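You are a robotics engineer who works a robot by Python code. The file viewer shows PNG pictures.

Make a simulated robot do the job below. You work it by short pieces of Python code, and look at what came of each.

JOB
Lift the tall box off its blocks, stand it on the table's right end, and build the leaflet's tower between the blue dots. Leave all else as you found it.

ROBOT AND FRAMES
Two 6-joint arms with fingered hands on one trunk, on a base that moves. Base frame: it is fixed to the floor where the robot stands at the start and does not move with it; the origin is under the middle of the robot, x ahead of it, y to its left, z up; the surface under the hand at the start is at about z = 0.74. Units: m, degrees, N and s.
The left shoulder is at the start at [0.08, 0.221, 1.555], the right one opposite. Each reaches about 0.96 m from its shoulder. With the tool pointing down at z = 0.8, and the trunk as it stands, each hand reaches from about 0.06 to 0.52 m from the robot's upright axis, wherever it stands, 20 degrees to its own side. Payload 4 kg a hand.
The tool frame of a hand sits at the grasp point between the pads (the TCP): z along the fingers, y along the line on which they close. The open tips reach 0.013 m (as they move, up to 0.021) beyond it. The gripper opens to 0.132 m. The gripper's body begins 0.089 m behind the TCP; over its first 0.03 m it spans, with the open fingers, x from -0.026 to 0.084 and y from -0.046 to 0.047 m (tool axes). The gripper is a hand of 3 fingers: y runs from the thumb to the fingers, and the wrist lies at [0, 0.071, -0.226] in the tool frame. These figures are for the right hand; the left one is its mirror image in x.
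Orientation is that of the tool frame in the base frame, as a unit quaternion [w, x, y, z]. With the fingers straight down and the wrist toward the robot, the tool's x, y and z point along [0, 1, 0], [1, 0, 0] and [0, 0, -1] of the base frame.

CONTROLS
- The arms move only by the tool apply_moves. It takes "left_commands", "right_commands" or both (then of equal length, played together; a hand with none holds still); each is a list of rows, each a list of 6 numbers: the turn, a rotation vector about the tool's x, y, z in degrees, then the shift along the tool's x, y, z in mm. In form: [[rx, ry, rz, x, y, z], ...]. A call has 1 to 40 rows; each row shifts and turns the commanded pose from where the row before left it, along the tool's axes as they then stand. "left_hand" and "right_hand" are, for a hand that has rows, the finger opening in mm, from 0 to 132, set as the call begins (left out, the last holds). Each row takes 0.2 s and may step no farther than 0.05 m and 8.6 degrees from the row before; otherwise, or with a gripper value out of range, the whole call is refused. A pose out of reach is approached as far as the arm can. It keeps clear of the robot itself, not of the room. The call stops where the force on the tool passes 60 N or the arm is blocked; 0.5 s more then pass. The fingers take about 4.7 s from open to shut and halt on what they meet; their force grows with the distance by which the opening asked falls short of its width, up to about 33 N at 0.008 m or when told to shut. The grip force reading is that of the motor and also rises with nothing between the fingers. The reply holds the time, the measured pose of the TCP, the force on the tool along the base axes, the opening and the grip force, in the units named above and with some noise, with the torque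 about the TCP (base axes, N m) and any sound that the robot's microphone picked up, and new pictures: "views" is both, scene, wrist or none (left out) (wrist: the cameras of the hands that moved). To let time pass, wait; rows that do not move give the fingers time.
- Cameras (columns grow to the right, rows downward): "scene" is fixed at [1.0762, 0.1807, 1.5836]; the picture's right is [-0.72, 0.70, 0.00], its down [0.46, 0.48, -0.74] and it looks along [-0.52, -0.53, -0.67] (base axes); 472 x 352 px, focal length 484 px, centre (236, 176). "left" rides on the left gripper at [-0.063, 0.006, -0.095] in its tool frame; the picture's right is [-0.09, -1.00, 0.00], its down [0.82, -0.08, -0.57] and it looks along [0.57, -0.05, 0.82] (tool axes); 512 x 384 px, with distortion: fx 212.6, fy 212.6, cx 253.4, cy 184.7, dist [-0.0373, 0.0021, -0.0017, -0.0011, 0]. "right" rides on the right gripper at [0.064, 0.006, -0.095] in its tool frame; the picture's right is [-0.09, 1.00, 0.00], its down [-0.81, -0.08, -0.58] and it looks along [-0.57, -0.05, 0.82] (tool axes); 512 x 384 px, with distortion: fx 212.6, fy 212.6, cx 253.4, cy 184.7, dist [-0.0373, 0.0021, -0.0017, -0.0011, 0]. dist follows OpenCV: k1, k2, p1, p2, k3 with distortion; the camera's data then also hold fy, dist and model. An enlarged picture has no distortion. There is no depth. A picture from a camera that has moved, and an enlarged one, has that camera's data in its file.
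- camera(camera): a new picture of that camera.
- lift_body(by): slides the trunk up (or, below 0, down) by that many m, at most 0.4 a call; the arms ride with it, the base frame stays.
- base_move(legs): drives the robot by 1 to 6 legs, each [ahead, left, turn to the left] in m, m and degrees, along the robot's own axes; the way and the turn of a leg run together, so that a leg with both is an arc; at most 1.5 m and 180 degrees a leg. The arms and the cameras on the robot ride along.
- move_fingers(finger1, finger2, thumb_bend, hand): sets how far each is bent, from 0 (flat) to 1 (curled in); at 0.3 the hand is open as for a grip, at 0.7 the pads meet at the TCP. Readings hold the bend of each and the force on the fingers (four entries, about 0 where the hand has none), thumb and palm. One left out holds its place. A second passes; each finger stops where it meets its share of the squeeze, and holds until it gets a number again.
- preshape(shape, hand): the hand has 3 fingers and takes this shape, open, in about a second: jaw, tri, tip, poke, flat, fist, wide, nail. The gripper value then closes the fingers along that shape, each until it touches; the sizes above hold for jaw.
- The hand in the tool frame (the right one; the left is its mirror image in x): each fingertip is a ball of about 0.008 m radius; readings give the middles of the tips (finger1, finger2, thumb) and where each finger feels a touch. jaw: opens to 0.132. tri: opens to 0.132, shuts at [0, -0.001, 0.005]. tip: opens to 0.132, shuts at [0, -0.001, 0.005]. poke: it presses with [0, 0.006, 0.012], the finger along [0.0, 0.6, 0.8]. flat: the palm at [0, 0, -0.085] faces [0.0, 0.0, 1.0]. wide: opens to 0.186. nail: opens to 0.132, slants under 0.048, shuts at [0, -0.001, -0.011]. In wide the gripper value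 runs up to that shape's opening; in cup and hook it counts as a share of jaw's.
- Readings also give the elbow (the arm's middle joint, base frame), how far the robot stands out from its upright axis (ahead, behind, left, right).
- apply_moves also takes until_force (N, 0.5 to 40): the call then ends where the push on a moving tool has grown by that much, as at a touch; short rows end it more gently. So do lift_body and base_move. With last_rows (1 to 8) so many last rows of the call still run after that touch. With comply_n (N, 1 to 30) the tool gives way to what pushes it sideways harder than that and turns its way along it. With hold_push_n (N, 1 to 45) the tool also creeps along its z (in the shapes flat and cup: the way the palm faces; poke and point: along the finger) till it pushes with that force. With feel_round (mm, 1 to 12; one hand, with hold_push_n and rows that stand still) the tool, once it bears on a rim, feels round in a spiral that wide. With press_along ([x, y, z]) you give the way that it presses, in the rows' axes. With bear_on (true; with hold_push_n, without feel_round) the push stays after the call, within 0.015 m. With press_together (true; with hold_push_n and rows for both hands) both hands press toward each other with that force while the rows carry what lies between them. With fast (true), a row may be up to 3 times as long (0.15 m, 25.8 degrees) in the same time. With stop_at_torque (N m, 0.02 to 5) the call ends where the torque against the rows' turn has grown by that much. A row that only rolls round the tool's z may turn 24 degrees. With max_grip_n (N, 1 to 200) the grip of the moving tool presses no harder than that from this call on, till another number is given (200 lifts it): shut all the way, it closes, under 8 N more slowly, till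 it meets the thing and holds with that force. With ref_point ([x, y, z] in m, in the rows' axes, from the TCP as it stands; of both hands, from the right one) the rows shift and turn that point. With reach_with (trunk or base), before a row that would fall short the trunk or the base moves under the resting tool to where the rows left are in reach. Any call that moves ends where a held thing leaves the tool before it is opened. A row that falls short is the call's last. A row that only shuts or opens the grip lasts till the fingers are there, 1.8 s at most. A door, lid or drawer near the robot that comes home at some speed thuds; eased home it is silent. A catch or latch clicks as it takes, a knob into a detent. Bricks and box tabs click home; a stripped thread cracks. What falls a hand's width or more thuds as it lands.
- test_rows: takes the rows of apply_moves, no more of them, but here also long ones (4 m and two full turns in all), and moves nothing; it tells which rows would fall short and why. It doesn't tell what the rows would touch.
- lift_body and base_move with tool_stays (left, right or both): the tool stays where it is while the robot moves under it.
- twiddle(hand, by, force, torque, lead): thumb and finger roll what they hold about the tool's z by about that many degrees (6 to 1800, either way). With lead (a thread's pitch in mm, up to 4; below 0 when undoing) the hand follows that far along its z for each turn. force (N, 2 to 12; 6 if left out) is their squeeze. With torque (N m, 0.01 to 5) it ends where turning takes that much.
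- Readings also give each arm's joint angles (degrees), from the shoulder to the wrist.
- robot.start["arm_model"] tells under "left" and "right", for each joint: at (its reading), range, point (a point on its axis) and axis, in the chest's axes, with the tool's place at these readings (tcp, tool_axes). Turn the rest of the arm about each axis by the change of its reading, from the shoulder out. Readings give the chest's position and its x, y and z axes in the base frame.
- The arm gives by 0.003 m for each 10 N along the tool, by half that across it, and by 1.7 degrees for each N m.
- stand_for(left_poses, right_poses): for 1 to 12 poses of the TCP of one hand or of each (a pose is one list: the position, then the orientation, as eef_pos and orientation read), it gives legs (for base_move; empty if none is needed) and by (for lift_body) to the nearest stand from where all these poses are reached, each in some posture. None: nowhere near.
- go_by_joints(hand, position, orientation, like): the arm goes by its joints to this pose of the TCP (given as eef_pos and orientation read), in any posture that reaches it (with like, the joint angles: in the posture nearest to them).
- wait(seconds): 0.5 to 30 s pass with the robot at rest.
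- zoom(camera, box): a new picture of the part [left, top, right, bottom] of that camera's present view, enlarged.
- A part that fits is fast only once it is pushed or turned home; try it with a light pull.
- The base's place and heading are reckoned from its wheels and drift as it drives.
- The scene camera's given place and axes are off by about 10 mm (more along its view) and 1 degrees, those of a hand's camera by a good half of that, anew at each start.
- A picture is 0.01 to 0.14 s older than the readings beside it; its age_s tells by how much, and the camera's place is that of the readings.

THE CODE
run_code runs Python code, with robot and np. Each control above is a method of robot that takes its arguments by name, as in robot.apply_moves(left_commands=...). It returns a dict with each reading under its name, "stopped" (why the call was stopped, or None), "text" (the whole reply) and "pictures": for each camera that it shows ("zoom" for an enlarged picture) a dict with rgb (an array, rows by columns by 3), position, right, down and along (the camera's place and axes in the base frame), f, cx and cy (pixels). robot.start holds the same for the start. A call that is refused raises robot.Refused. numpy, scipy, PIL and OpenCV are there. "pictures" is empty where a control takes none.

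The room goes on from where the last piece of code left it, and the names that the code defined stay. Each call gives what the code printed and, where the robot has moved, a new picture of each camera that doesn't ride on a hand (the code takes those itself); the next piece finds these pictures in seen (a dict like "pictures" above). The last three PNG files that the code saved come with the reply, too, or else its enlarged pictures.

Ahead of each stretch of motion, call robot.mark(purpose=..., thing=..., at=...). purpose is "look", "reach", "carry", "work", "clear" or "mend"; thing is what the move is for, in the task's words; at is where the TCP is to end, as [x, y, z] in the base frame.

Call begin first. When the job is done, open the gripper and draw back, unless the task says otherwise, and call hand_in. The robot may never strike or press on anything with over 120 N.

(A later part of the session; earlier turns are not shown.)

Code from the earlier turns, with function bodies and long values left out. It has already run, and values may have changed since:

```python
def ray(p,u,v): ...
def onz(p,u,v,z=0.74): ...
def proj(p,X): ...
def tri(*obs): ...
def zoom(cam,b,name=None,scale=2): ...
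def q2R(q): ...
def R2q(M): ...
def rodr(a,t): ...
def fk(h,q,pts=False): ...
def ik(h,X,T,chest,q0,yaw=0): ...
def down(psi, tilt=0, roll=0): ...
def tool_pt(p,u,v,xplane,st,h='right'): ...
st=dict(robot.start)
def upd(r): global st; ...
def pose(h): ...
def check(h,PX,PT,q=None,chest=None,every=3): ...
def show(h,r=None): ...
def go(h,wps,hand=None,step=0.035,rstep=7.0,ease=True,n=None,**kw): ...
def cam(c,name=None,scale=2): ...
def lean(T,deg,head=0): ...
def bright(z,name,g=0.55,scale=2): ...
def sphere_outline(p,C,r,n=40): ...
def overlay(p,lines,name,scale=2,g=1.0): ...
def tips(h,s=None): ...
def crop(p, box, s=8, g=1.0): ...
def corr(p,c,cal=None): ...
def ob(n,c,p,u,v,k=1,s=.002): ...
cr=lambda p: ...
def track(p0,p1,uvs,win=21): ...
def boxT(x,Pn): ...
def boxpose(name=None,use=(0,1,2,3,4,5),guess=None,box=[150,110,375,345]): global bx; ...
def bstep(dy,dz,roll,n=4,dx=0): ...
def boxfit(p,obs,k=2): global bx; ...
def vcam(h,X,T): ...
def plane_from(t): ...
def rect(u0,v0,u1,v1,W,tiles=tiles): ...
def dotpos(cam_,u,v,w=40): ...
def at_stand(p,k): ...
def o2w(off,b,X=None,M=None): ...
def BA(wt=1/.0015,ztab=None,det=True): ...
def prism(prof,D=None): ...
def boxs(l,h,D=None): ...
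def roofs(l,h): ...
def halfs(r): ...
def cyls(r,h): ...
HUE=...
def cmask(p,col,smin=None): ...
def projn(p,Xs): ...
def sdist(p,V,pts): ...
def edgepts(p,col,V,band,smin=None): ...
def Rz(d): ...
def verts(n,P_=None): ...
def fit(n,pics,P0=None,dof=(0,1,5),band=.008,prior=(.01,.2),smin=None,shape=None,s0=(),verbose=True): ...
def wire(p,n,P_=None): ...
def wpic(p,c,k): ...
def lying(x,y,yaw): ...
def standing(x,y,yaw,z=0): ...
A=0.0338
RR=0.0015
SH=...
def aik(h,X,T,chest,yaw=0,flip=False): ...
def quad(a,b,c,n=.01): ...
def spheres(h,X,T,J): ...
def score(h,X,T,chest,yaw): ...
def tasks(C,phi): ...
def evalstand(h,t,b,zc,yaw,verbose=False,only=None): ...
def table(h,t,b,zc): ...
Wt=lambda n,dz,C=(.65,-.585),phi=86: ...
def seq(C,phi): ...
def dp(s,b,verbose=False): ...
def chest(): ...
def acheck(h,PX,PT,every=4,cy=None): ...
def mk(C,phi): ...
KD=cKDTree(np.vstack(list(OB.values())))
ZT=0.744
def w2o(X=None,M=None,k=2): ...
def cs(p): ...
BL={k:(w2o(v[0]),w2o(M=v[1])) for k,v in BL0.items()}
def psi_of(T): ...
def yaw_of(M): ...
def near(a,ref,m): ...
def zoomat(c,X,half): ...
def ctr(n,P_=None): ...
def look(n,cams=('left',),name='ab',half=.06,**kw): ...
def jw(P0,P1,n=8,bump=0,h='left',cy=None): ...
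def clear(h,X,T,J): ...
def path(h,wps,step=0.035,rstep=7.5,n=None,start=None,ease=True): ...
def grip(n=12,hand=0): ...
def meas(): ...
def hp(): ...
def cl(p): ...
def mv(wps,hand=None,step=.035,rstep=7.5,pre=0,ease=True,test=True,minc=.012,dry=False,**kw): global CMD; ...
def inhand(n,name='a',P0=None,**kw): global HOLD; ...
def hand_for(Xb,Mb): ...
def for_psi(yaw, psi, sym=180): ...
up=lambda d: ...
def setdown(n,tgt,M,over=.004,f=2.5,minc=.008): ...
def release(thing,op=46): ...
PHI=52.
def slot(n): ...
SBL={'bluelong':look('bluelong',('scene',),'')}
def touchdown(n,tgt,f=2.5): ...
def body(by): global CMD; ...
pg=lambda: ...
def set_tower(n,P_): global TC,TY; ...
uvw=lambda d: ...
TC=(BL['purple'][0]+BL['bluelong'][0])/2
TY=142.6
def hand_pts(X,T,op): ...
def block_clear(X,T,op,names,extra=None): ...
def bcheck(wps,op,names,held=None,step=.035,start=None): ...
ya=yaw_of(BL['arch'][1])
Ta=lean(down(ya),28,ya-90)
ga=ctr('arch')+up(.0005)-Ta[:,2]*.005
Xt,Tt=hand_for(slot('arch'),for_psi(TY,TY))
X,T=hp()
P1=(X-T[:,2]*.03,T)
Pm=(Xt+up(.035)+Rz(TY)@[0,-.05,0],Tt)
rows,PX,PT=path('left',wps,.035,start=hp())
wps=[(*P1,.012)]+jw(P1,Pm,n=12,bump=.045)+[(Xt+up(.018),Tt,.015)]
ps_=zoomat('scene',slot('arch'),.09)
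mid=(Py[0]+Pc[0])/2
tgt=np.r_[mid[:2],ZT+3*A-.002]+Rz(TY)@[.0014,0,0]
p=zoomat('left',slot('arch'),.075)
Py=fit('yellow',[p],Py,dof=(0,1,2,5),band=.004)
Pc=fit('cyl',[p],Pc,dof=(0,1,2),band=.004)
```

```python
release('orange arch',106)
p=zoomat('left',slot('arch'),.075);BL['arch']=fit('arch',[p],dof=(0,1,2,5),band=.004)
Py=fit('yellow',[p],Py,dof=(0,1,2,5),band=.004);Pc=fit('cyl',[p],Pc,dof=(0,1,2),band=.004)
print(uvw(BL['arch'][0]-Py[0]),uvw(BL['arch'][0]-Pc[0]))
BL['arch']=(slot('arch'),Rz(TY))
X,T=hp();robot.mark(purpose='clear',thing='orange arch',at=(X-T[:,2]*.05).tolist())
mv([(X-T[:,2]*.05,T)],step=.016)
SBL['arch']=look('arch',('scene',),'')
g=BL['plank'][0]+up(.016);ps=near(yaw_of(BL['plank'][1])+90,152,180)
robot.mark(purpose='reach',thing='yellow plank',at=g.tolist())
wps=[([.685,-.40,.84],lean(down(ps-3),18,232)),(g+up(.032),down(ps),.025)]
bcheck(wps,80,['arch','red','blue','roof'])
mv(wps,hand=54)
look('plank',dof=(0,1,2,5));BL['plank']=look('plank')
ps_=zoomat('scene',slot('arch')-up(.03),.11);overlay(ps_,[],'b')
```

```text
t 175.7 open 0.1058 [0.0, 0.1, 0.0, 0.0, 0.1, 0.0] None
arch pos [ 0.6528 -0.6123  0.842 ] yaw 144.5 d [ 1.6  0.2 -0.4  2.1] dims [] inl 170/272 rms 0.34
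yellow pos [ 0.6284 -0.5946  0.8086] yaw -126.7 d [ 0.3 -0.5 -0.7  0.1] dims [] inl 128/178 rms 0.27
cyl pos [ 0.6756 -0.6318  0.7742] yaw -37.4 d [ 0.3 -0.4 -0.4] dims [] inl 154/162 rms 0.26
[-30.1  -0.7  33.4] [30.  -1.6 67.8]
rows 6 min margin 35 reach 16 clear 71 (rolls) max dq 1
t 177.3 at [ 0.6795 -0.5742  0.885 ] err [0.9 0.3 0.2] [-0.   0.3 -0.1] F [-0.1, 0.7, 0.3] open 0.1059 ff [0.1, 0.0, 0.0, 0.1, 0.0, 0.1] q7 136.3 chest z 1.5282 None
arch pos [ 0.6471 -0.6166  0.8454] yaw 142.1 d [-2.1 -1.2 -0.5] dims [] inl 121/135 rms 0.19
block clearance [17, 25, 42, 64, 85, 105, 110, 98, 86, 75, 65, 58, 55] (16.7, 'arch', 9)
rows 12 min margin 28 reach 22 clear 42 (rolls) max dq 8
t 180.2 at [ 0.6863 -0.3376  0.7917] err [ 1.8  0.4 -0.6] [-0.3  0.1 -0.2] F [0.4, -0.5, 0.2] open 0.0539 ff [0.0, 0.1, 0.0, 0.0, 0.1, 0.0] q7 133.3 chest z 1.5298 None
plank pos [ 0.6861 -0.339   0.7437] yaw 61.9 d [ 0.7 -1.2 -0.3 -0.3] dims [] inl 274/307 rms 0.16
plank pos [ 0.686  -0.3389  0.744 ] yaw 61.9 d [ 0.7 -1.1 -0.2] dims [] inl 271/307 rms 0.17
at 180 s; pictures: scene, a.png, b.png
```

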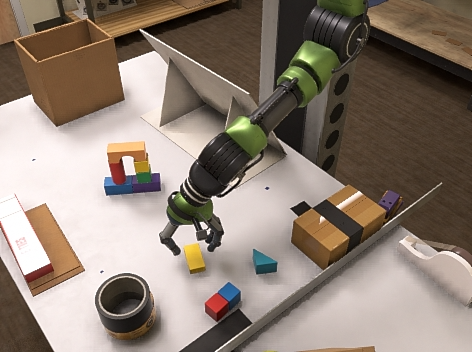

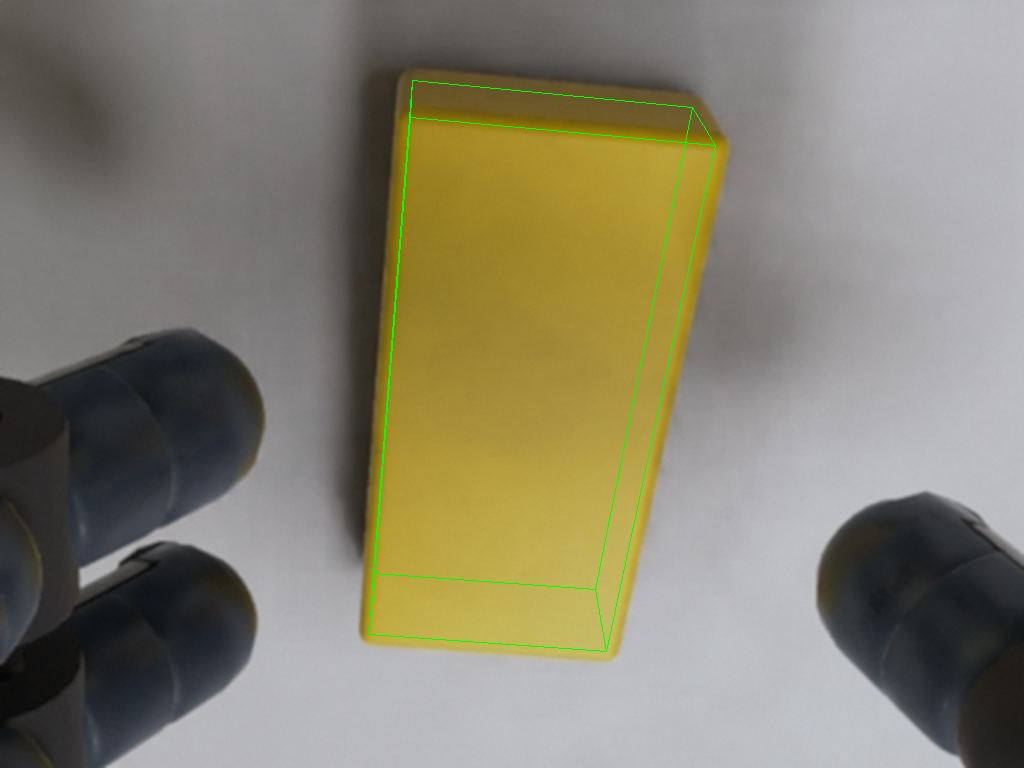

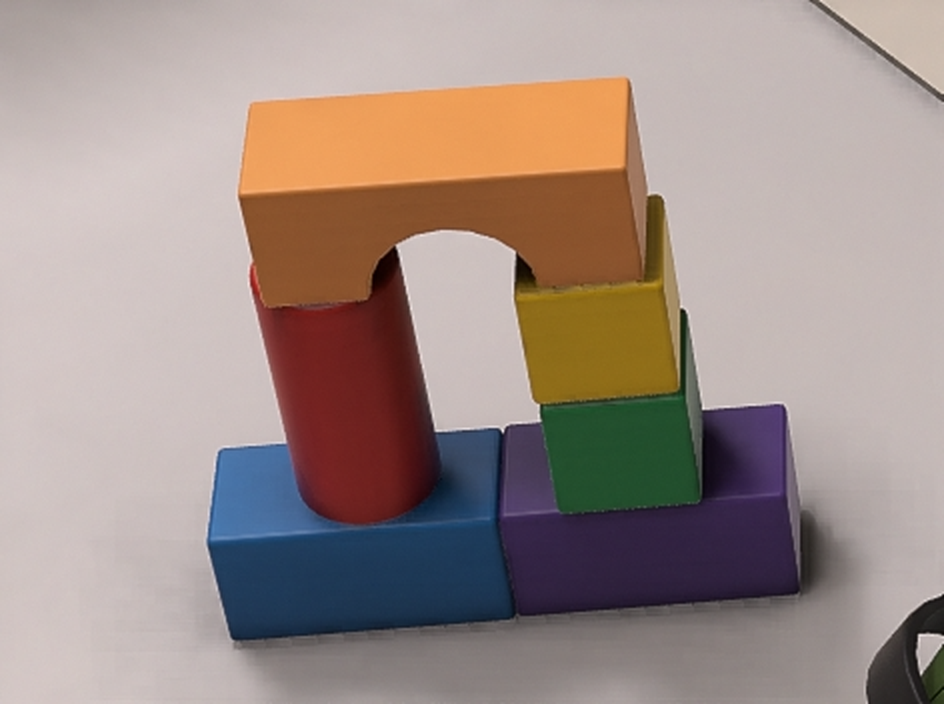

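```python
g=BL['plank'][0]+up(.0152);ps=near(yaw_of(BL['plank'][1])+90,152,180)
mv([(g,down(ps))],hand=45,step=.011)
grip(8)
inhand('plank',P0=BL['plank'])
BL['arch']=(SBL['arch'][0].copy(),SBL['arch'][1])
Xt,Tt=hand_for(slot('plank'),for_psi(TY,PHI));X,T=hp()
robot.mark(purpose='carry',thing='yellow plank',at=Xt.tolist())
wps=[(X+up(.025),T,.013),([.675,-.43,.87],down(112)),([.657,-.555,.918],down(66)),(Xt+up(.02),Tt,.025)]
bcheck(wps,34,['arch','red','blue','roof'],'plank')
mv(wps)
inhand('plank',name=None)
p=zoomat('left',slot('plank'),.07);Pa=fit('arch',[p],dof=(0,1,2,5),band=.005);overlay(p,wire(p,'plank')+wire(p,'arch',Pa),'a')
Ps=look('plank',('scene',),'b');print('hand',uvw(BL['plank'][0]-Pa[0]),'scene',uvw(Ps[0]-SBL['arch'][0]))
```

```text
rows 5 min margin 38 reach 89 clear 42 (rolls) max dq 3
t 181.5 at [ 0.686  -0.3389  0.7592] err [ 0.  -1.5 -0.2] [-0.2  0.   0.2] F [-0.3, 0.2, -0.5] open 0.0429 ff [0.0, 0.0, 0.1, 0.1, 0.0, 0.0] q7 128.8 chest z 1.5298 None
t 183.0 open 0.0299 ff [4.3, 4.0, 0.0, 0.1, 8.3, 0.1] tips [[-0.0124, 0.0233, 0.0047], [0.0115, 0.0224, 0.0045], [-0.0002, -0.0231, 0.004]] F [-0.2, 0.6, -0.8] None
plank pos [ 0.687  -0.3376  0.744 ] yaw 61.8 d [ 0.9  1.1 -0.   1.7 -0.9 -0.1] dims [] inl 246/342 rms 0.19
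 hold [-1.6 -0.3 15.2] tilt in world [ 1.7 -0.9  0. ]
block clearance [59, 59, 59, 58, 62, 74, 85, 99, 110, 96, 74, 56, 46, 35, 23, 23, 22, 21, 20] (20.0, 'arch', 33)
rows 18 min margin 19 reach 89 clear 42 (rolls) max dq 7
t 187.1 at [ 0.648  -0.6146  0.9144] err [-1.  -0.3 -0. ] [0.3 0.1 0. ] F [1.0, 0.7, -0.5] open 0.0297 ff [4.1, 4.0, 0.0, 0.0, 8.0, 0.0] q7 88.1 chest z 1.5299 None
plank pos [ 0.6485 -0.6158  0.8992] yaw -37.2 d [-0.1 -0.2 -0.  -0.6  0.2  0.2] dims [] inl 237/268 rms 0.20
 hold [-1.7 -0.6 15.2] tilt in world [-0.5  0.2  0. ]
arch pos [ 0.6493 -0.6174  0.8473] yaw 142.1 d [ 2.2 -0.8  1.9 -0. ] dims [] inl 64/73 rms 0.15
plank pos [ 0.647  -0.6143  0.8992] yaw -35.5 d [-1.5  1.5  1.7] dims [] inl 66/122 rms 0.21
hand [ 1.6 -0.8 51.8] scene [ 1.5 -1.7 53.8]
at 187 s; pictures: scene, a.png, b.png
```

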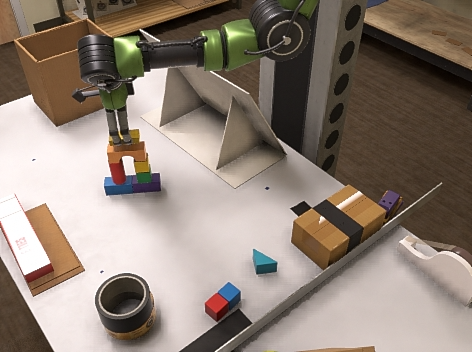

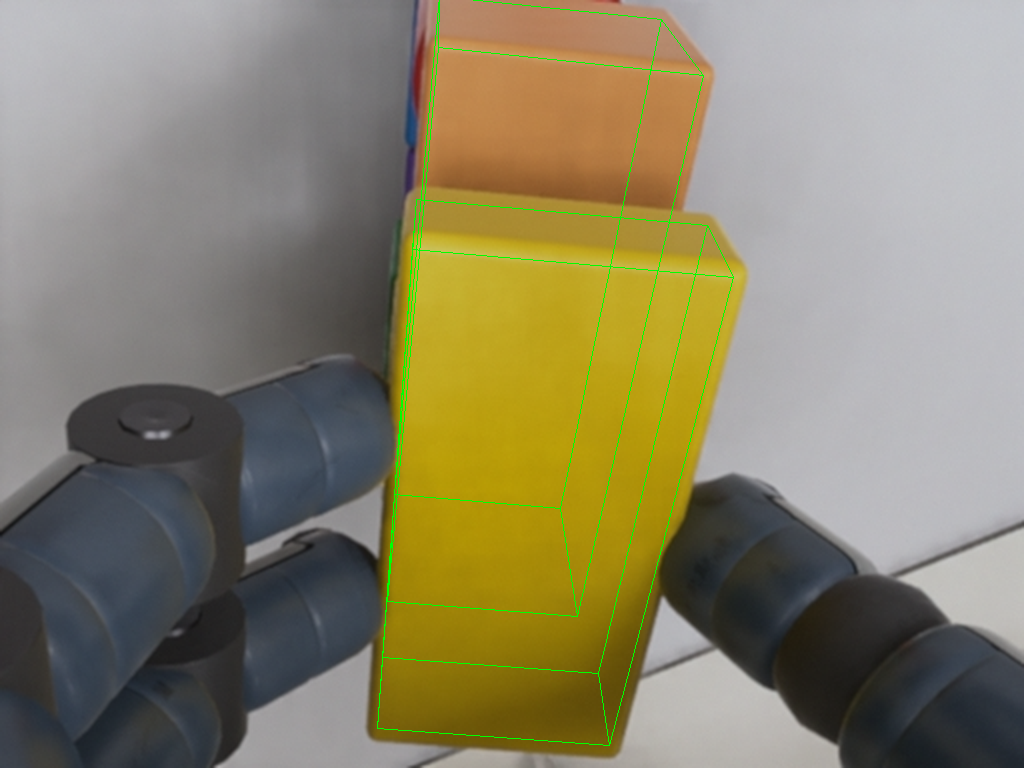

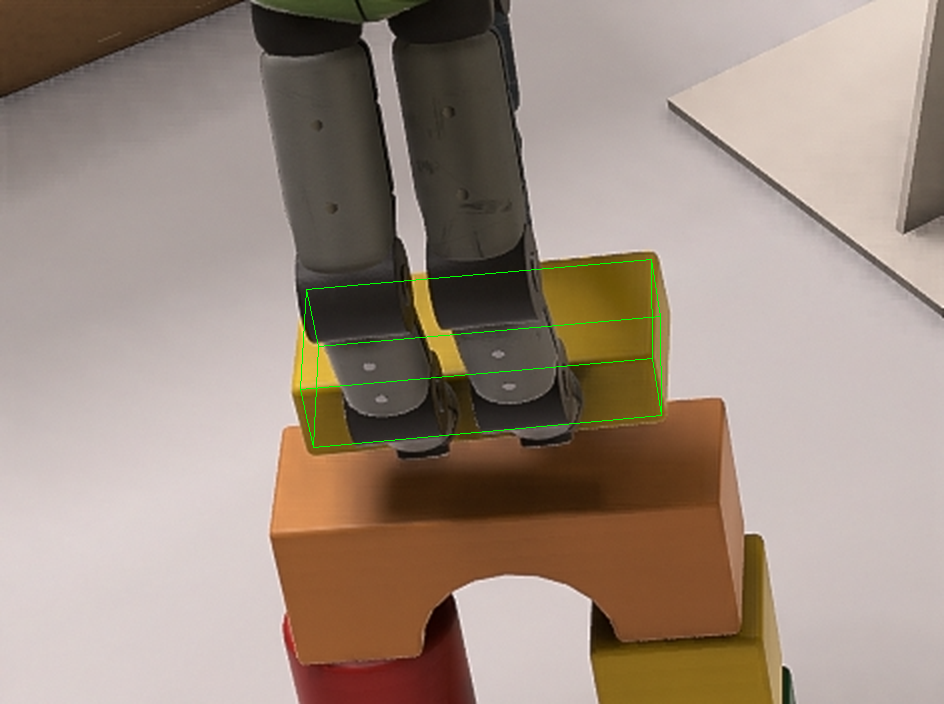

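```python
tgt=np.r_[Pa[0][:2],ZT+4*A+.001]+Rz(TY)@[.0003,.0002,0]
setdown('plank',tgt,for_psi(TY-.9,PHI),f=2.0)
assert st['stopped']
release('yellow plank',47)
p=cl(cam('left','a'));X,T=hp()
def tp(u,v,xp):
    o,d=ray(p,u,v);o=T.T@(o-X);d=T.T@d;return o+d*(xp-o[0])/d[0]
overlay(p,[sphere_outline(p,c,r) for c,r in list(zip(*hand_pts(X,T,47)))[:8]+list(zip(*hand_pts(X,T,47)))[18:24]],'a')
zp=cs(zoom('scene',[245,195,345,270],'b'))
B0=onz(zp,*proj(zp,[.496,-.2245,ZT]),ZT)
overlay(zp,[[proj(zp,[.496,-.2245,z]) for z in (ZT,.80)],[proj(zp,[.496+d,-.2245,.80]) for d in (0,.01)]],'b')
P_=look('roof',('scene',),'');BL['roof']=(P_[0]+[0,.001,0],P_[1]);yr=yaw_of(BL['roof'][1])
for a in (0,15,22):
    for dx,z in ((.012,.065),(.012,.033),(-.017,.017)):
        Tr=lean(down(yr-90),a,yr+180);Xr=np.r_[BL['roof'][0][:2],ZT+z]+Rz(yr+90)@[dx,0,0];s_=score('left',Xr,Tr,*chest())
        P_,r=hand_pts(Xr,Tr,47);print(a,z,s_[1].round(0),'c %.3f'%s_[4],s_[5],'fine %.4f'%(KD.query(P_)[0]-r).min())
    s_=score('left',slot('roof')+up(.017),lean(down(PHI),a,PHI-90),*chest());print('  put',s_[1].round(0),s_[3:])
```

```text
rows 4 min margin 19 reach 100 clear 85 (stand) max dq 1
t 189.0 at [ 0.6483 -0.6163  0.8995] err [ 0.2 -0.8 -0.5] [ 0.  -0.   0.3] F [-0.1, -0.5, -0.1] open 0.0297 ff [4.1, 3.9, 0.1, 0.0, 8.0, 0.0] q7 85.8 chest z 1.5299 None
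t 190.5 at [ 0.6483 -0.6163  0.895 ] err [ 0.  -0.   4.5] [ 0.  -0.   0.3] F [-0.6, 0.8, 0.5] open 0.0297 ff [4.2, 4.0, 0.1, 0.0, 8.2, 0.0] q7 85.4 chest z 1.5299 stopped in row 5 (left hand): the force on the tool changed by as much as was asked; the commanded pose now lies on the row's line, as far along as the tool got
block z err mm -0.5
t 191.7 open 0.0461 [0.0, 0.0, 0.1, 0.1, 0.1, 0.0] None
roof pos [ 0.5831 -0.2264  0.7609] yaw -80.2 d [ 0.6 -2.1  0. ] dims [] inl 106/156 rms 0.18
0 0.065 [ 19. -18.   0.  93.  10. -36. 165.] c 0.040 parcel fine 0.0386
0 0.033 [ 19. -16.   0.  86.  12. -30. 163.] c 0.025 parcel fine 0.0331
0 0.017 [ 21. -19.   0.  85.  15. -27. 159.] c -0.002 parcel fine 0.0038
  put [-31.  13.   0.  78.  40. -95.  86.] (np.float64(0.11538209051009696), np.float64(0.08405948301363524), 'stand')
15 0.065 [   5.  -18.    0.   92.  -25.  -36. -165.] c 0.042 parcel fine 0.0402
15 0.033 [   5.  -16.    0.   84.  -29.  -31. -161.] c 0.030 parcel fine 0.0364
15 0.017 [   5.  -19.    0.   83.  -33.  -28. -156.] c 0.007 parcel fine 0.0102
  put [-31.   4.   0.  88.  42. -85.  76.] (np.float64(0.15342637314548302), np.float64(0.07283991915553435), 'stand')
22 0.065 [  -1.  -17.    0.   90.  -39.  -40. -154.] c 0.042 parcel fine 0.0408
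22 0.033 [  -1.  -15.    0.   82.  -43.  -36. -148.] c 0.032 parcel fine 0.0380
22 0.017 [  -2.  -18.    0.   81.  -48.  -34. -142.] c 0.012 parcel fine 0.0116
  put [-30.  -0.   0.  91.  44. -79.  71.] (np.float64(0.16541755040636463), np.float64(0.07088596208676116), 'stand')
at 192 s; pictures: scene, a.png, b.png
```

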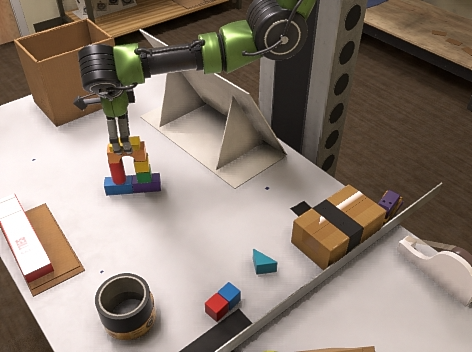

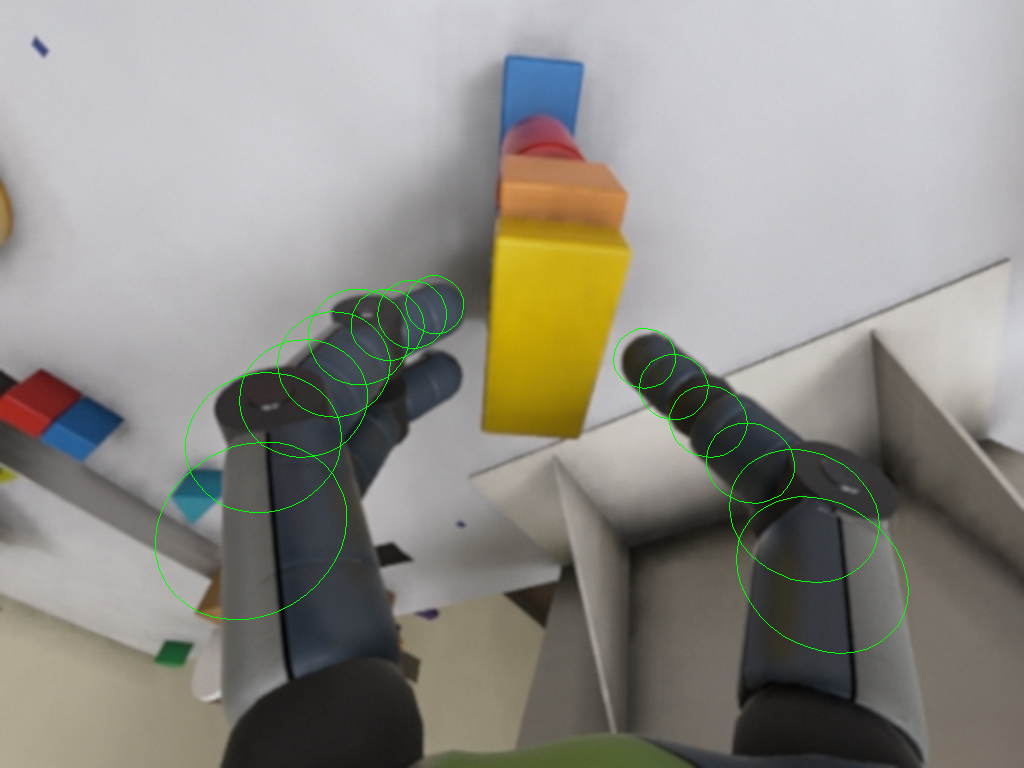

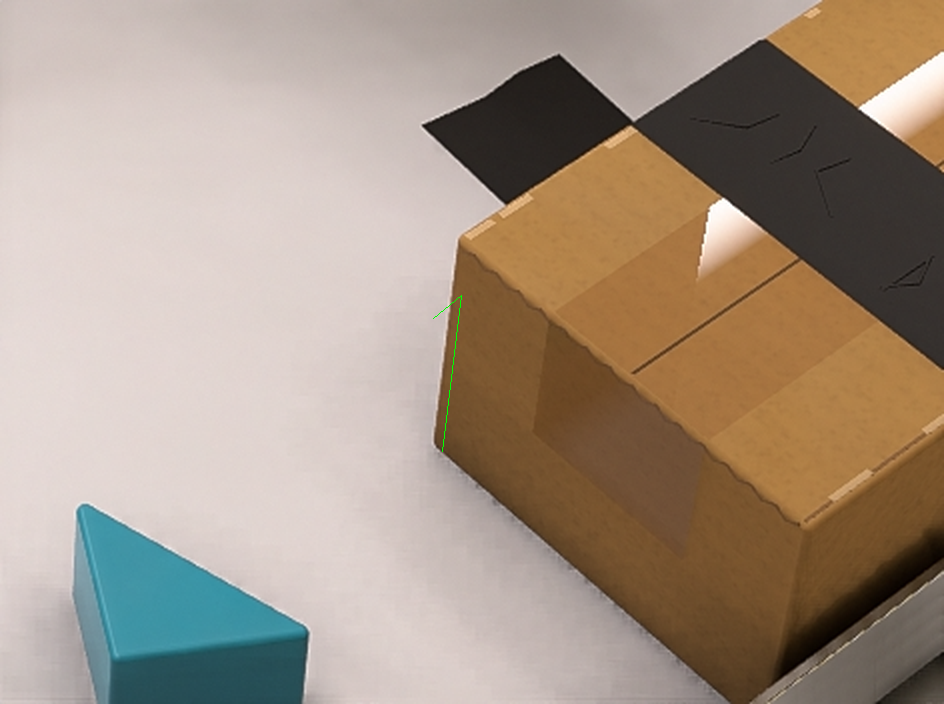

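```python
Tr=down(yr-90);Xr=np.r_[BL['roof'][0][:2],ZT+.0325]+Rz(yr+90)@[.013,0,0];X,T=hp()
robot.mark(purpose='reach',thing='teal roof',at=Xr.tolist())
wps=[(X+up(.03),T,.014),([.645,-.54,.925],down(70)),([.61,-.33,.85],down(150)),(Xr+up(.03),Tr,.025)]
bcheck(wps,48,['arch','plank','roof'])
mv(wps,hand=49,rstep=8)
look('roof',dof=(0,1,2,5));BL['roof']=look('roof')
p=zoomat('left',ctr('roof'),.06);fit('roof',[p],shape=roofs,s0=(.064,.033))
SBL['plank']=look('plank',('scene',),'b',band=.004);print(uvw(SBL['plank'][0]-SBL['arch'][0]),st['left_fingertips'])
```

```text
block clearance [5, 6, 6, 13, 15, 15, 15, 25, 36, 48, 59, 76, 93, 91, 82, 73, 64, 56, 49, 41, 33, 24, 19, 16] (5.1, 'arch', 18)
rows 22 min margin 7 reach 97 clear 39 (parcel) max dq 7
t 196.6 at [ 0.596  -0.2236  0.8056] err [ 0.  -0.8 -1.9] [-0.1 -0.1  0.1] F [0.1, -0.3, -0.7] open 0.048 ff [0.1, 0.1, 0.0, 0.0, 0.0, 0.1] q7 164.2 chest z 1.5296 None
roof pos [ 0.5857 -0.2263  0.7564] yaw -81.2 d [ 2.6 -1.  -4.5 -1. ] dims [] inl 131/192 rms 0.27
roof pos [ 0.585  -0.2228  0.7609] yaw -81.2 d [ 1.9  2.4 -1. ] dims [] inl 132/192 rms 0.29
roof pos [ 0.5858 -0.2274  0.7609] yaw -80.6 d [ 0.8 -4.5  0.6] dims [0.0532 0.0309] inl 124/190 rms 0.32
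plank pos [ 0.6485 -0.6149  0.8802] yaw -38.3 d [-0.5  2.4 -0. ] dims [] inl 148/169 rms 0.20
[-0.1 -2.1 34.8] [[-0.012, 0.032, 0.005], [0.0121, 0.0328, 0.0058], [-0.0003, -0.0336, 0.0037]]
at 197 s; pictures: scene, a.png, b.png
```

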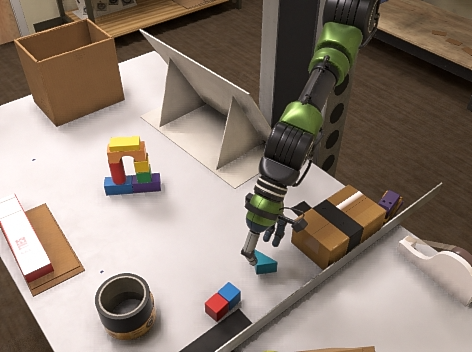

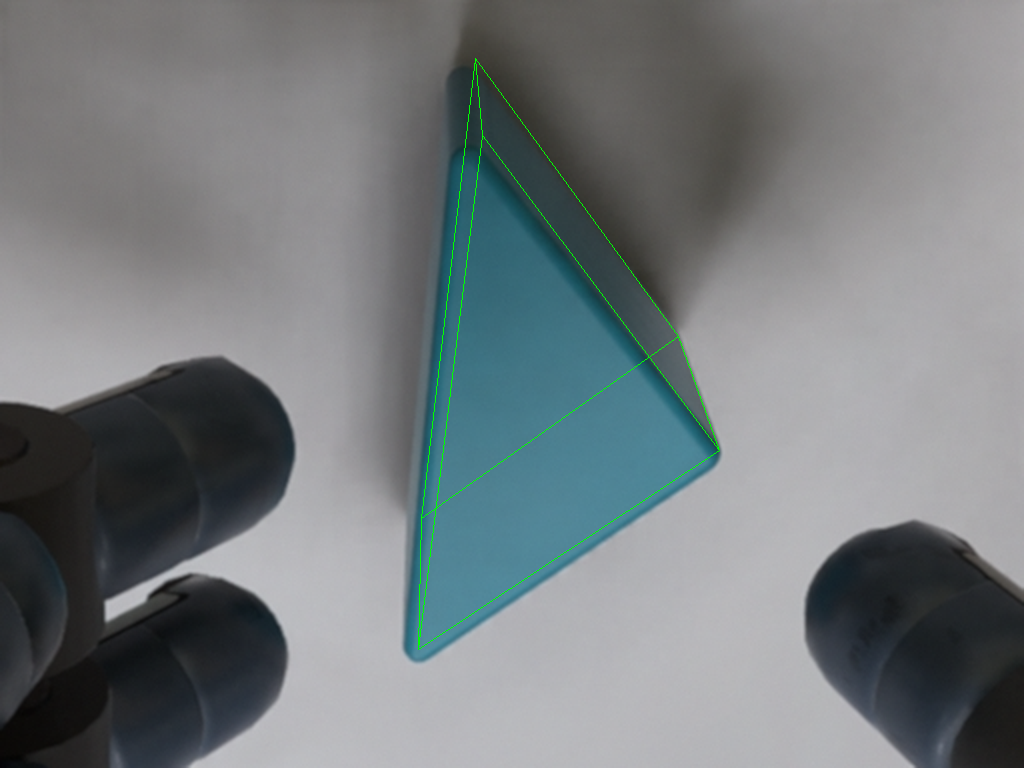

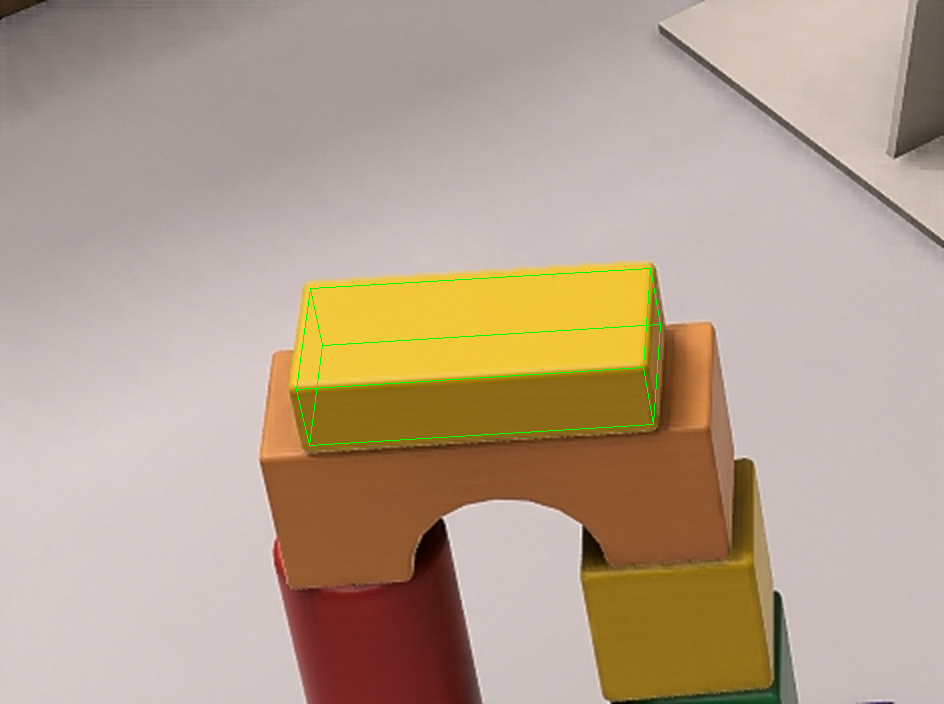

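```python
HUE['teal']=(197,24,.14)
P0=lying(.5831,-.2254,-80.2)
fit('roof',[p],P0,shape=roofs,s0=(.063,.032),band=.004);fit('roof',[p],P0,dof=(0,1,2,5),band=.004)
c3_=[onz(p,u/2,v/2,ZT+A-.0015) for u,v in ((462,149),(720,458),(416,661))];print(c3_,np.linalg.norm(c3_[0]-c3_[2]),np.linalg.norm((c3_[0]+c3_[2])/2-c3_[1]),(c3_[0]+c3_[2])/2)
SH['roof']=roofs(.0625,.032);BL['roof']=fit('roof',[p],P0,band=.004)
overlay(p,wire(p,'roof'),'a');print('apex',BL['roof'][0]+BL['roof'][1]@[0,0,.032])
```

```text
roof pos [ 0.5849 -0.2241  0.7609] yaw -80.7 d [ 1.8  1.2 -0.5] dims [0.0617 0.0322] inl 193/219 rms 0.30
roof pos [ 0.5854 -0.2258  0.7573] yaw -80.7 d [ 2.3 -0.5 -3.6 -0.5] dims [] inl 197/219 rms 0.30
[array([ 0.5818, -0.1922,  0.7763]), array([ 0.6184, -0.2165,  0.7763]), array([ 0.5932, -0.2519,  0.7763])] 0.06084469226195544 0.031324561627644694 [ 0.5875 -0.222   0.7763]
roof pos [ 0.5849 -0.2241  0.7609] yaw -80.7 d [ 1.8  1.2 -0.5] dims [] inl 192/219 rms 0.33
apex [ 0.6164 -0.2189  0.7609]
at 197 s; pictures: a.png
```

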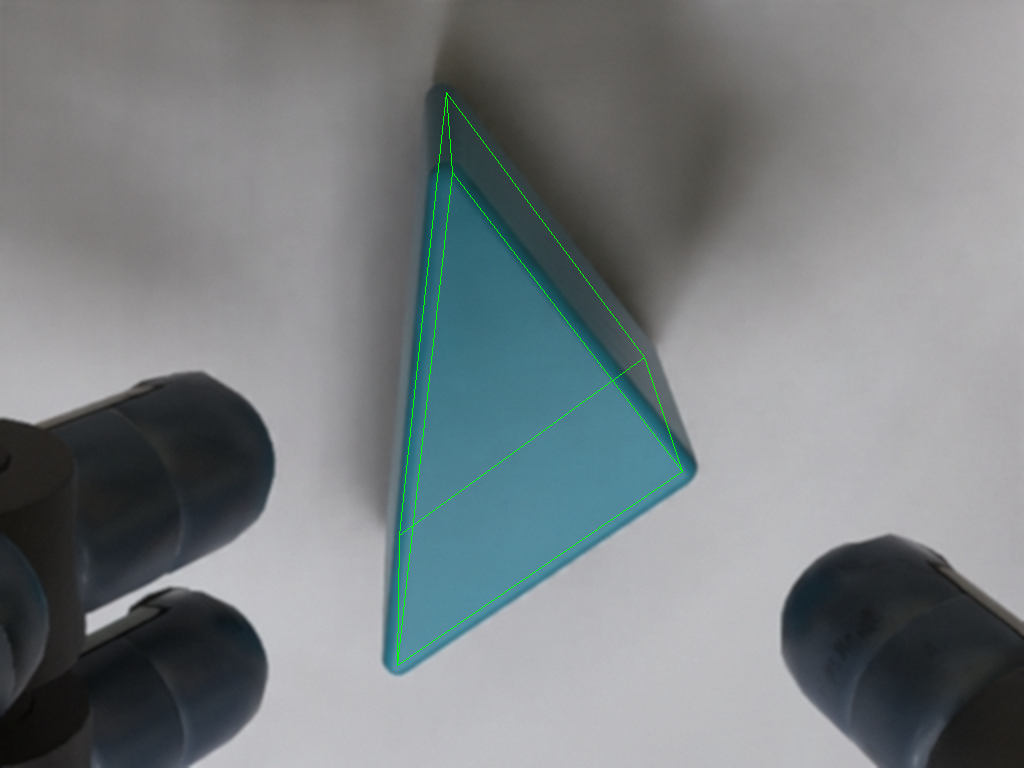

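```python
def tip_wps(n,h,angles,T,h0=.0285,lat=0):
    X0,M0=BL[n];upd_=M0[:,2].copy();upd_[2]=0;O=np.r_[X0[:2],ZT]+M0[:,0]*lat+upd_*RR+up(RR);th=np.array(st['left_fingertips'][2]);th[0]=0;out=[]
    for a in angles:
        t=np.radians(a);d,z=h+.0078-RR,h0-RR-.008*t
        out.append((O+upd_*(d*np.cos(t)-z*np.sin(t))+up(d*np.sin(t)+z*np.cos(t))-T@th,T))
    return out
yr=yaw_of(BL['roof'][1]);Tr=down(yr-90)
arc=tip_wps('roof',.032,range(0,46,5),Tr,lat=.0004);d=BL['roof'][1][:,2]
mv([(arc[0][0]+d*.004+up(.015),Tr),(arc[0][0]+d*.004,Tr)],step=.01)
p=zoomat('left',ctr('roof'),.06);Pn=fit('roof',[p],band=.004);fit('roof',[p],dof=(0,1,2,5),band=.004)
overlay(p,wire(p,'roof',Pn)+[sphere_outline(p,hp()[0]+hp()[1]@st['left_fingertips'][2],.008)],'a')
if np.linalg.norm(Pn[0]-BL['roof'][0])<.0015:
    robot.mark(purpose='work',thing='teal roof',at=arc[-1][0].tolist())
    mv(arc[:5],step=.003,ease=False)
    p=zoomat('left',ctr('roof'),.06);overlay(p,[],'b');overlay(zoomat('scene',ctr('roof'),.06),[],'c')
```

```text
rows 5 min margin 6 reach 144 clear 24 (parcel) max dq 2
t 198.6 at [ 0.595  -0.2228  0.7762] err [-0.4 -0.6 -0.6] [-0.1 -0.   0.1] F [-0.3, -1.2, -0.1] open 0.048 ff [0.0, 0.0, 0.0, 0.1, 0.1, 0.1] q7 160.9 chest z 1.5296 None
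roof pos [ 0.5861 -0.2236  0.7609] yaw -80.5 d [1.2 0.5 0.2] dims [] inl 140/227 rms 0.24
roof pos [ 0.586  -0.2235  0.7612] yaw -80.5 d [1.2 0.6 0.3 0.2] dims [] inl 140/227 rms 0.24
rows 6 min margin 10 reach 144 clear 15 (parcel) max dq 1
t 200.1 at [ 0.5806 -0.2252  0.785 ] err [ 0.3 -0.7  0.4] [-0.  -0.   0.1] F [0.4, 0.0, -0.4] open 0.048 ff [0.0, 0.1, 0.0, 0.0, 0.1, 0.0] q7 160.2 chest z 1.5296 None
at 200 s; pictures: scene, a.png, b.png, c.png
```

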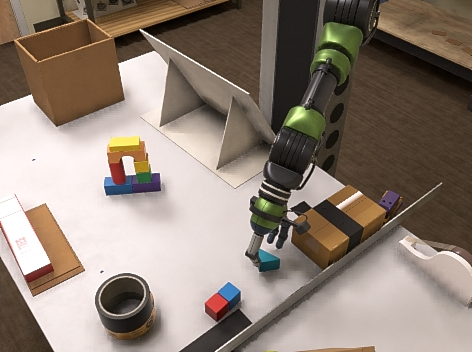

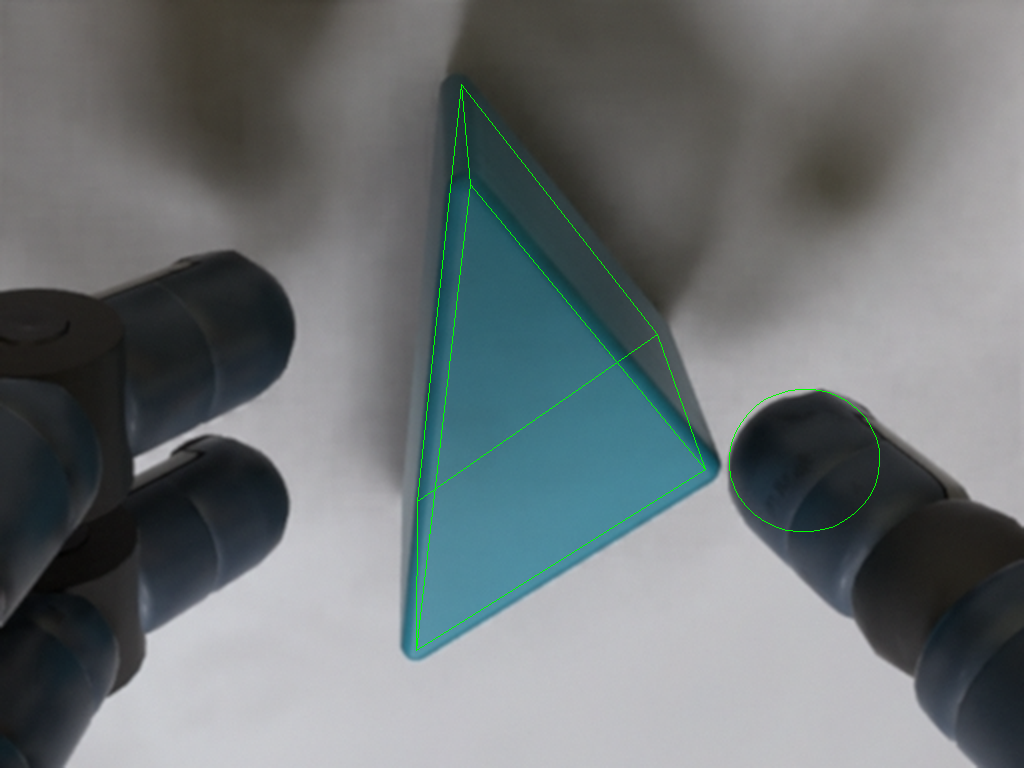

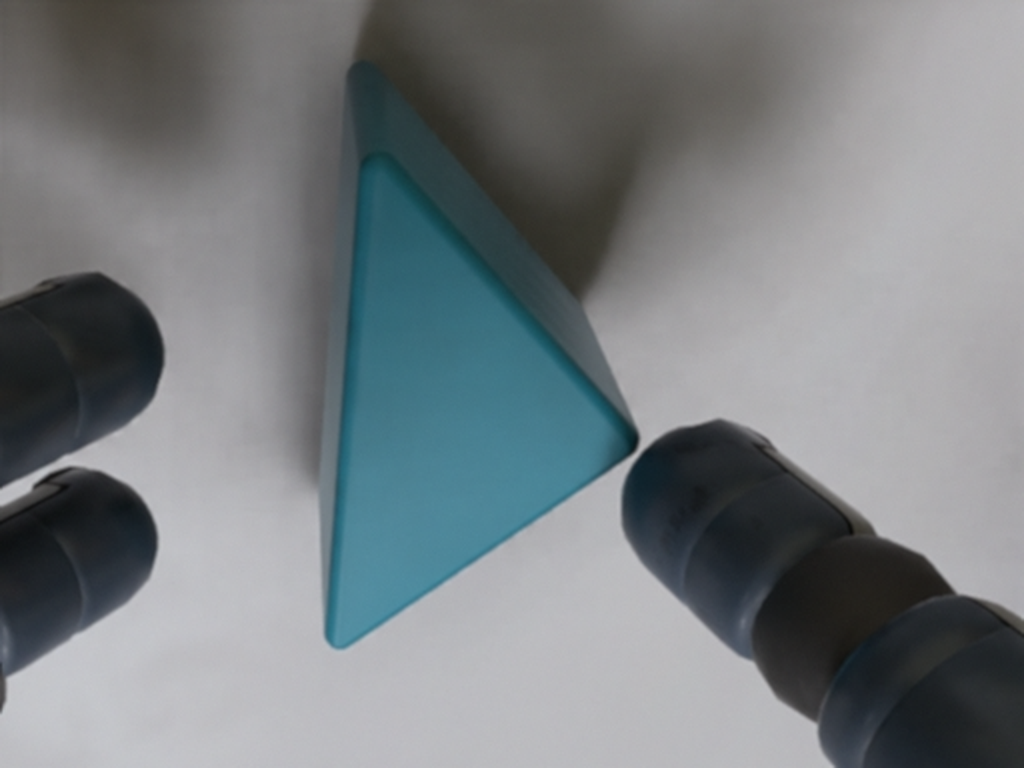

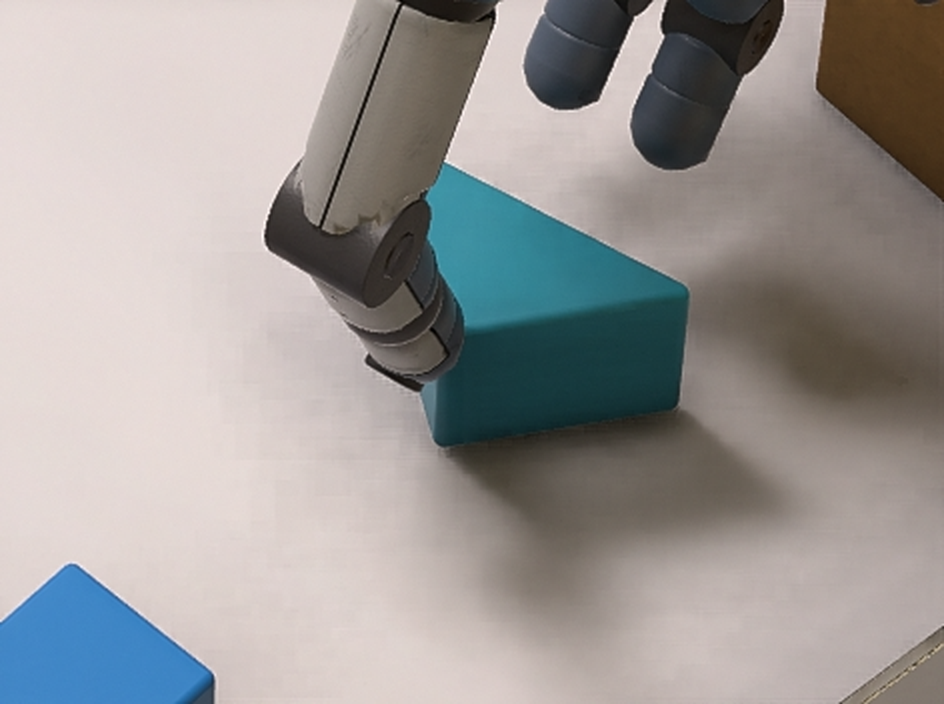

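```python
p=zoomat('left',ctr('roof'),.06);ps_=zoomat('scene',ctr('roof'),.06)
def tilted(P_,a,s=0):
    X0,M0=P_;O=np.r_[X0[:2],ZT];Rr=rodr(np.cross(M0[:,2],[0,0,1]),np.radians(a));return O+Rr@(X0-O)-M0[:,2]*s,Rr@M0
for a,s_ in ((3,.008),(10,.005),(18,0)):
    Pt=fit('roof',[p],tilted(Pn,a,s_),dof=range(6),band=.006,prior=(.006,.2))
    print('  tilt',np.degrees(np.arcsin(Pt[1][2,2])),'low z',verts('roof',Pt)[:,2].min()-RR-ZT,'slide',(Pn[0]-verts('roof',Pt)[[3,4]].mean(0))@Pn[1][:,2]+RR)
Ps=fit('roof',[ps_],Pt,dof=range(6),band=.006,prior=(.003,.2),smin=.5);print('  tilt',np.degrees(np.arcsin(Ps[1][2,2])))
overlay(p,wire(p,'roof',Pt),'a');overlay(ps_,wire(ps_,'roof',Ps)+wire(ps_,'roof',lying(.5831,-.2264,-80.2)),'b')
th=hp()[0]+hp()[1]@st['left_fingertips'][2];print('thumb in roof frame',Pt[1].T@(th-Pt[0]))
```

```text
roof pos [ 0.5755 -0.2241  0.7617] yaw -77.9 d [-1.9  1.5  0.1  0.5  4.   2.6] dims [] inl 160/240 rms 0.18
  tilt -0.8367224202333441 low z 0.000126240742228112 slide 0.010800083763681093
roof pos [ 0.5753 -0.2239  0.7622] yaw -77.6 d [-2.9  1.6 -0.4 -1.6 10.   2.8] dims [] inl 153/235 rms 0.20
  tilt -0.16789598049478896 low z 0.0011491489033600422 slide 0.010732538251022676
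roof pos [ 0.58   -0.2235  0.761 ] yaw -75.8 d [-1.3  1.6  1.7  3.2 -3.6  4.6] dims [] inl 74/215 rms 0.30
  tilt 22.1552323664885 low z 0.0006362247583796554 slide 0.00031026550428658027
roof pos [ 0.5779 -0.2247  0.7661] yaw -77.2 d [-1.3 -1.1  1.2 -6.6 19.1 -0.9] dims [] inl 99/111 rms 0.22
  tilt 2.083420776259042
thumb in roof frame [ 0.0035 -0.0062  0.0389]
at 200 s; pictures: a.png, b.png
```

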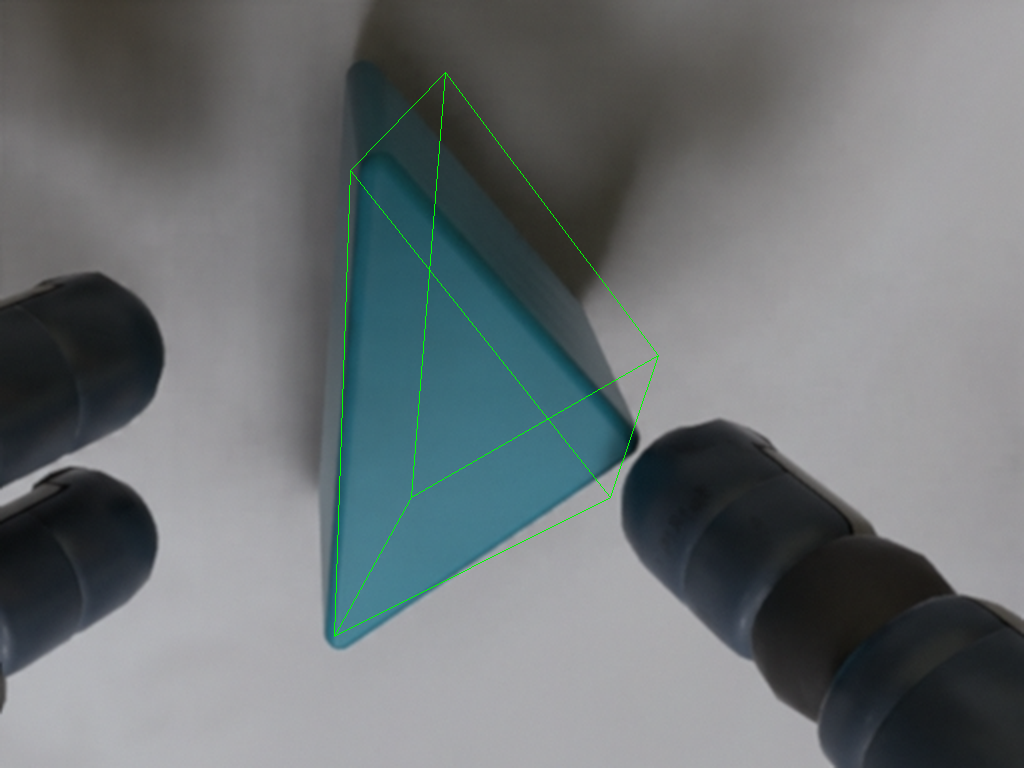

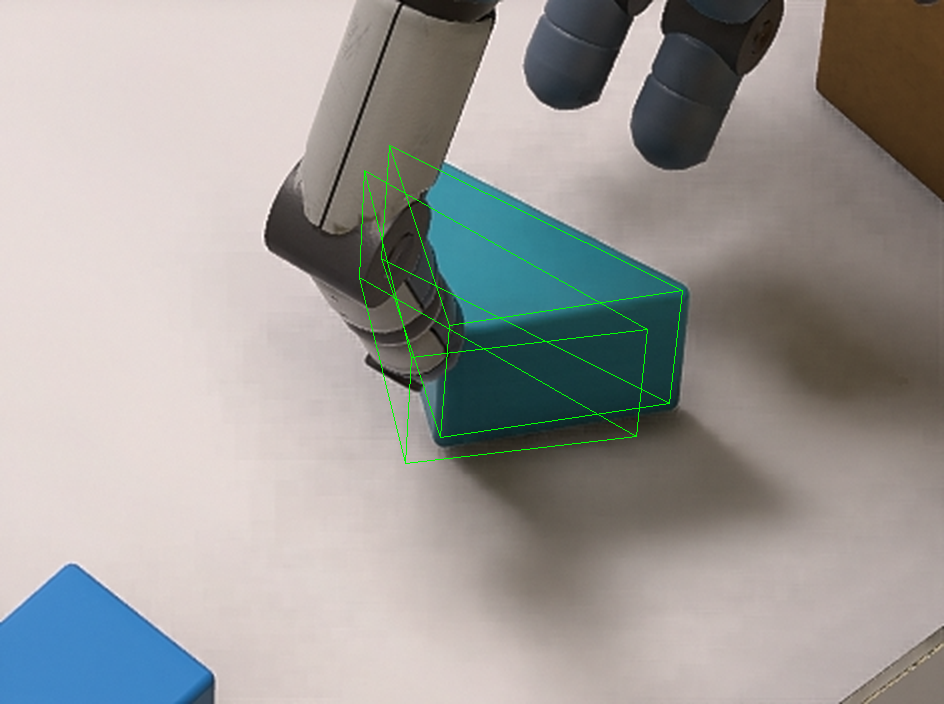

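```python
BL['roof']=fit('roof',[p],lying(.5755,-.2241,-77.9),band=.004);yr=yaw_of(BL['roof'][1]);d=BL['roof'][1][:,2]
Tr=lean(down(yr-90),10,yr-90)
Gr=np.r_[BL['roof'][0][:2],ZT+.023]+d*.016-Tr@[0,-.0004,.0045]
X,T=hp();wps=[(X+d*.007+up(.0005),T),(Gr,Tr)]
mv(wps,step=.006,dry=True);bcheck(wps,49,['roof'],step=.006)
HOLD=(Tr.T@(BL['roof'][0]-Gr),Tr.T@BL['roof'][1])
for spot,psi in (((.66,-.42),110),((.66,-.40),130),((.66,-.38),150)):
    Pt=tilted(lying(*spot,psi+90),47);Xt,Tt=hand_for(*Pt);s_=score('left',Xt,Tt,*chest());P_,r=hand_pts(Xt,Tt,38)
    print(psi,Xt,s_[1].round(0),s_[3:],'low',((P_[:,2]-r).min()-ZT).round(4),score('left',Xt,down(psi),*chest())[1].round(0))
```

```text
roof pos [ 0.5756 -0.2244  0.7609] yaw -77.7 d [ 0.1 -0.3  0.2] dims [] inl 162/230 rms 0.25
0 [ 0.581 -0.225  0.785] [ 20. -19.  89.  12. -32. 162.] mg 10 rs 158 c 15 parcel
3 [ 0.59  -0.222  0.783] [ 19. -15.  87.   8. -37. 167.] mg 5 rs 149 c 26 parcel
6 [ 0.592 -0.221  0.772] [ 18. -11.  82.   4. -41. 172.] mg -0 rs 131 c 31 parcel
rows 6 min margin -0 reach 131 clear 15 (parcel) max dq 5
block clearance [-3, -2, 1, 2, 2, 2, 2] (-3.3, 'roof', 18)
110 [ 0.6569 -0.4116  0.7747] [ 16.   3.   0.  48.  83. -79.  53.] (np.float64(0.035501514579882376), np.float64(0.06761208527046539), 'parcel') low 0.0025 [ -5.  -2.   0.  72.  43. -59.  96.]
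130 [ 0.6543 -0.3932  0.7747] [ 16.  -7.   0.  60.  94. -63.  54.] (np.float64(0.060942372295138436), np.float64(0.037129995011447925), 'parcel') low 0.0025 [ -4.  -5.   0.  76.  39. -47. 114.]
150 [ 0.6523 -0.3755  0.7747] [ 10. -14.   0.  66. 115. -43.  47.] (np.float64(0.07809534109894012), np.float64(0.043872216789779844), 'parcel') low 0.0025 [ -5.  -8.   0.  79.  27. -36. 138.]
at 200 s; pictures: scene
```

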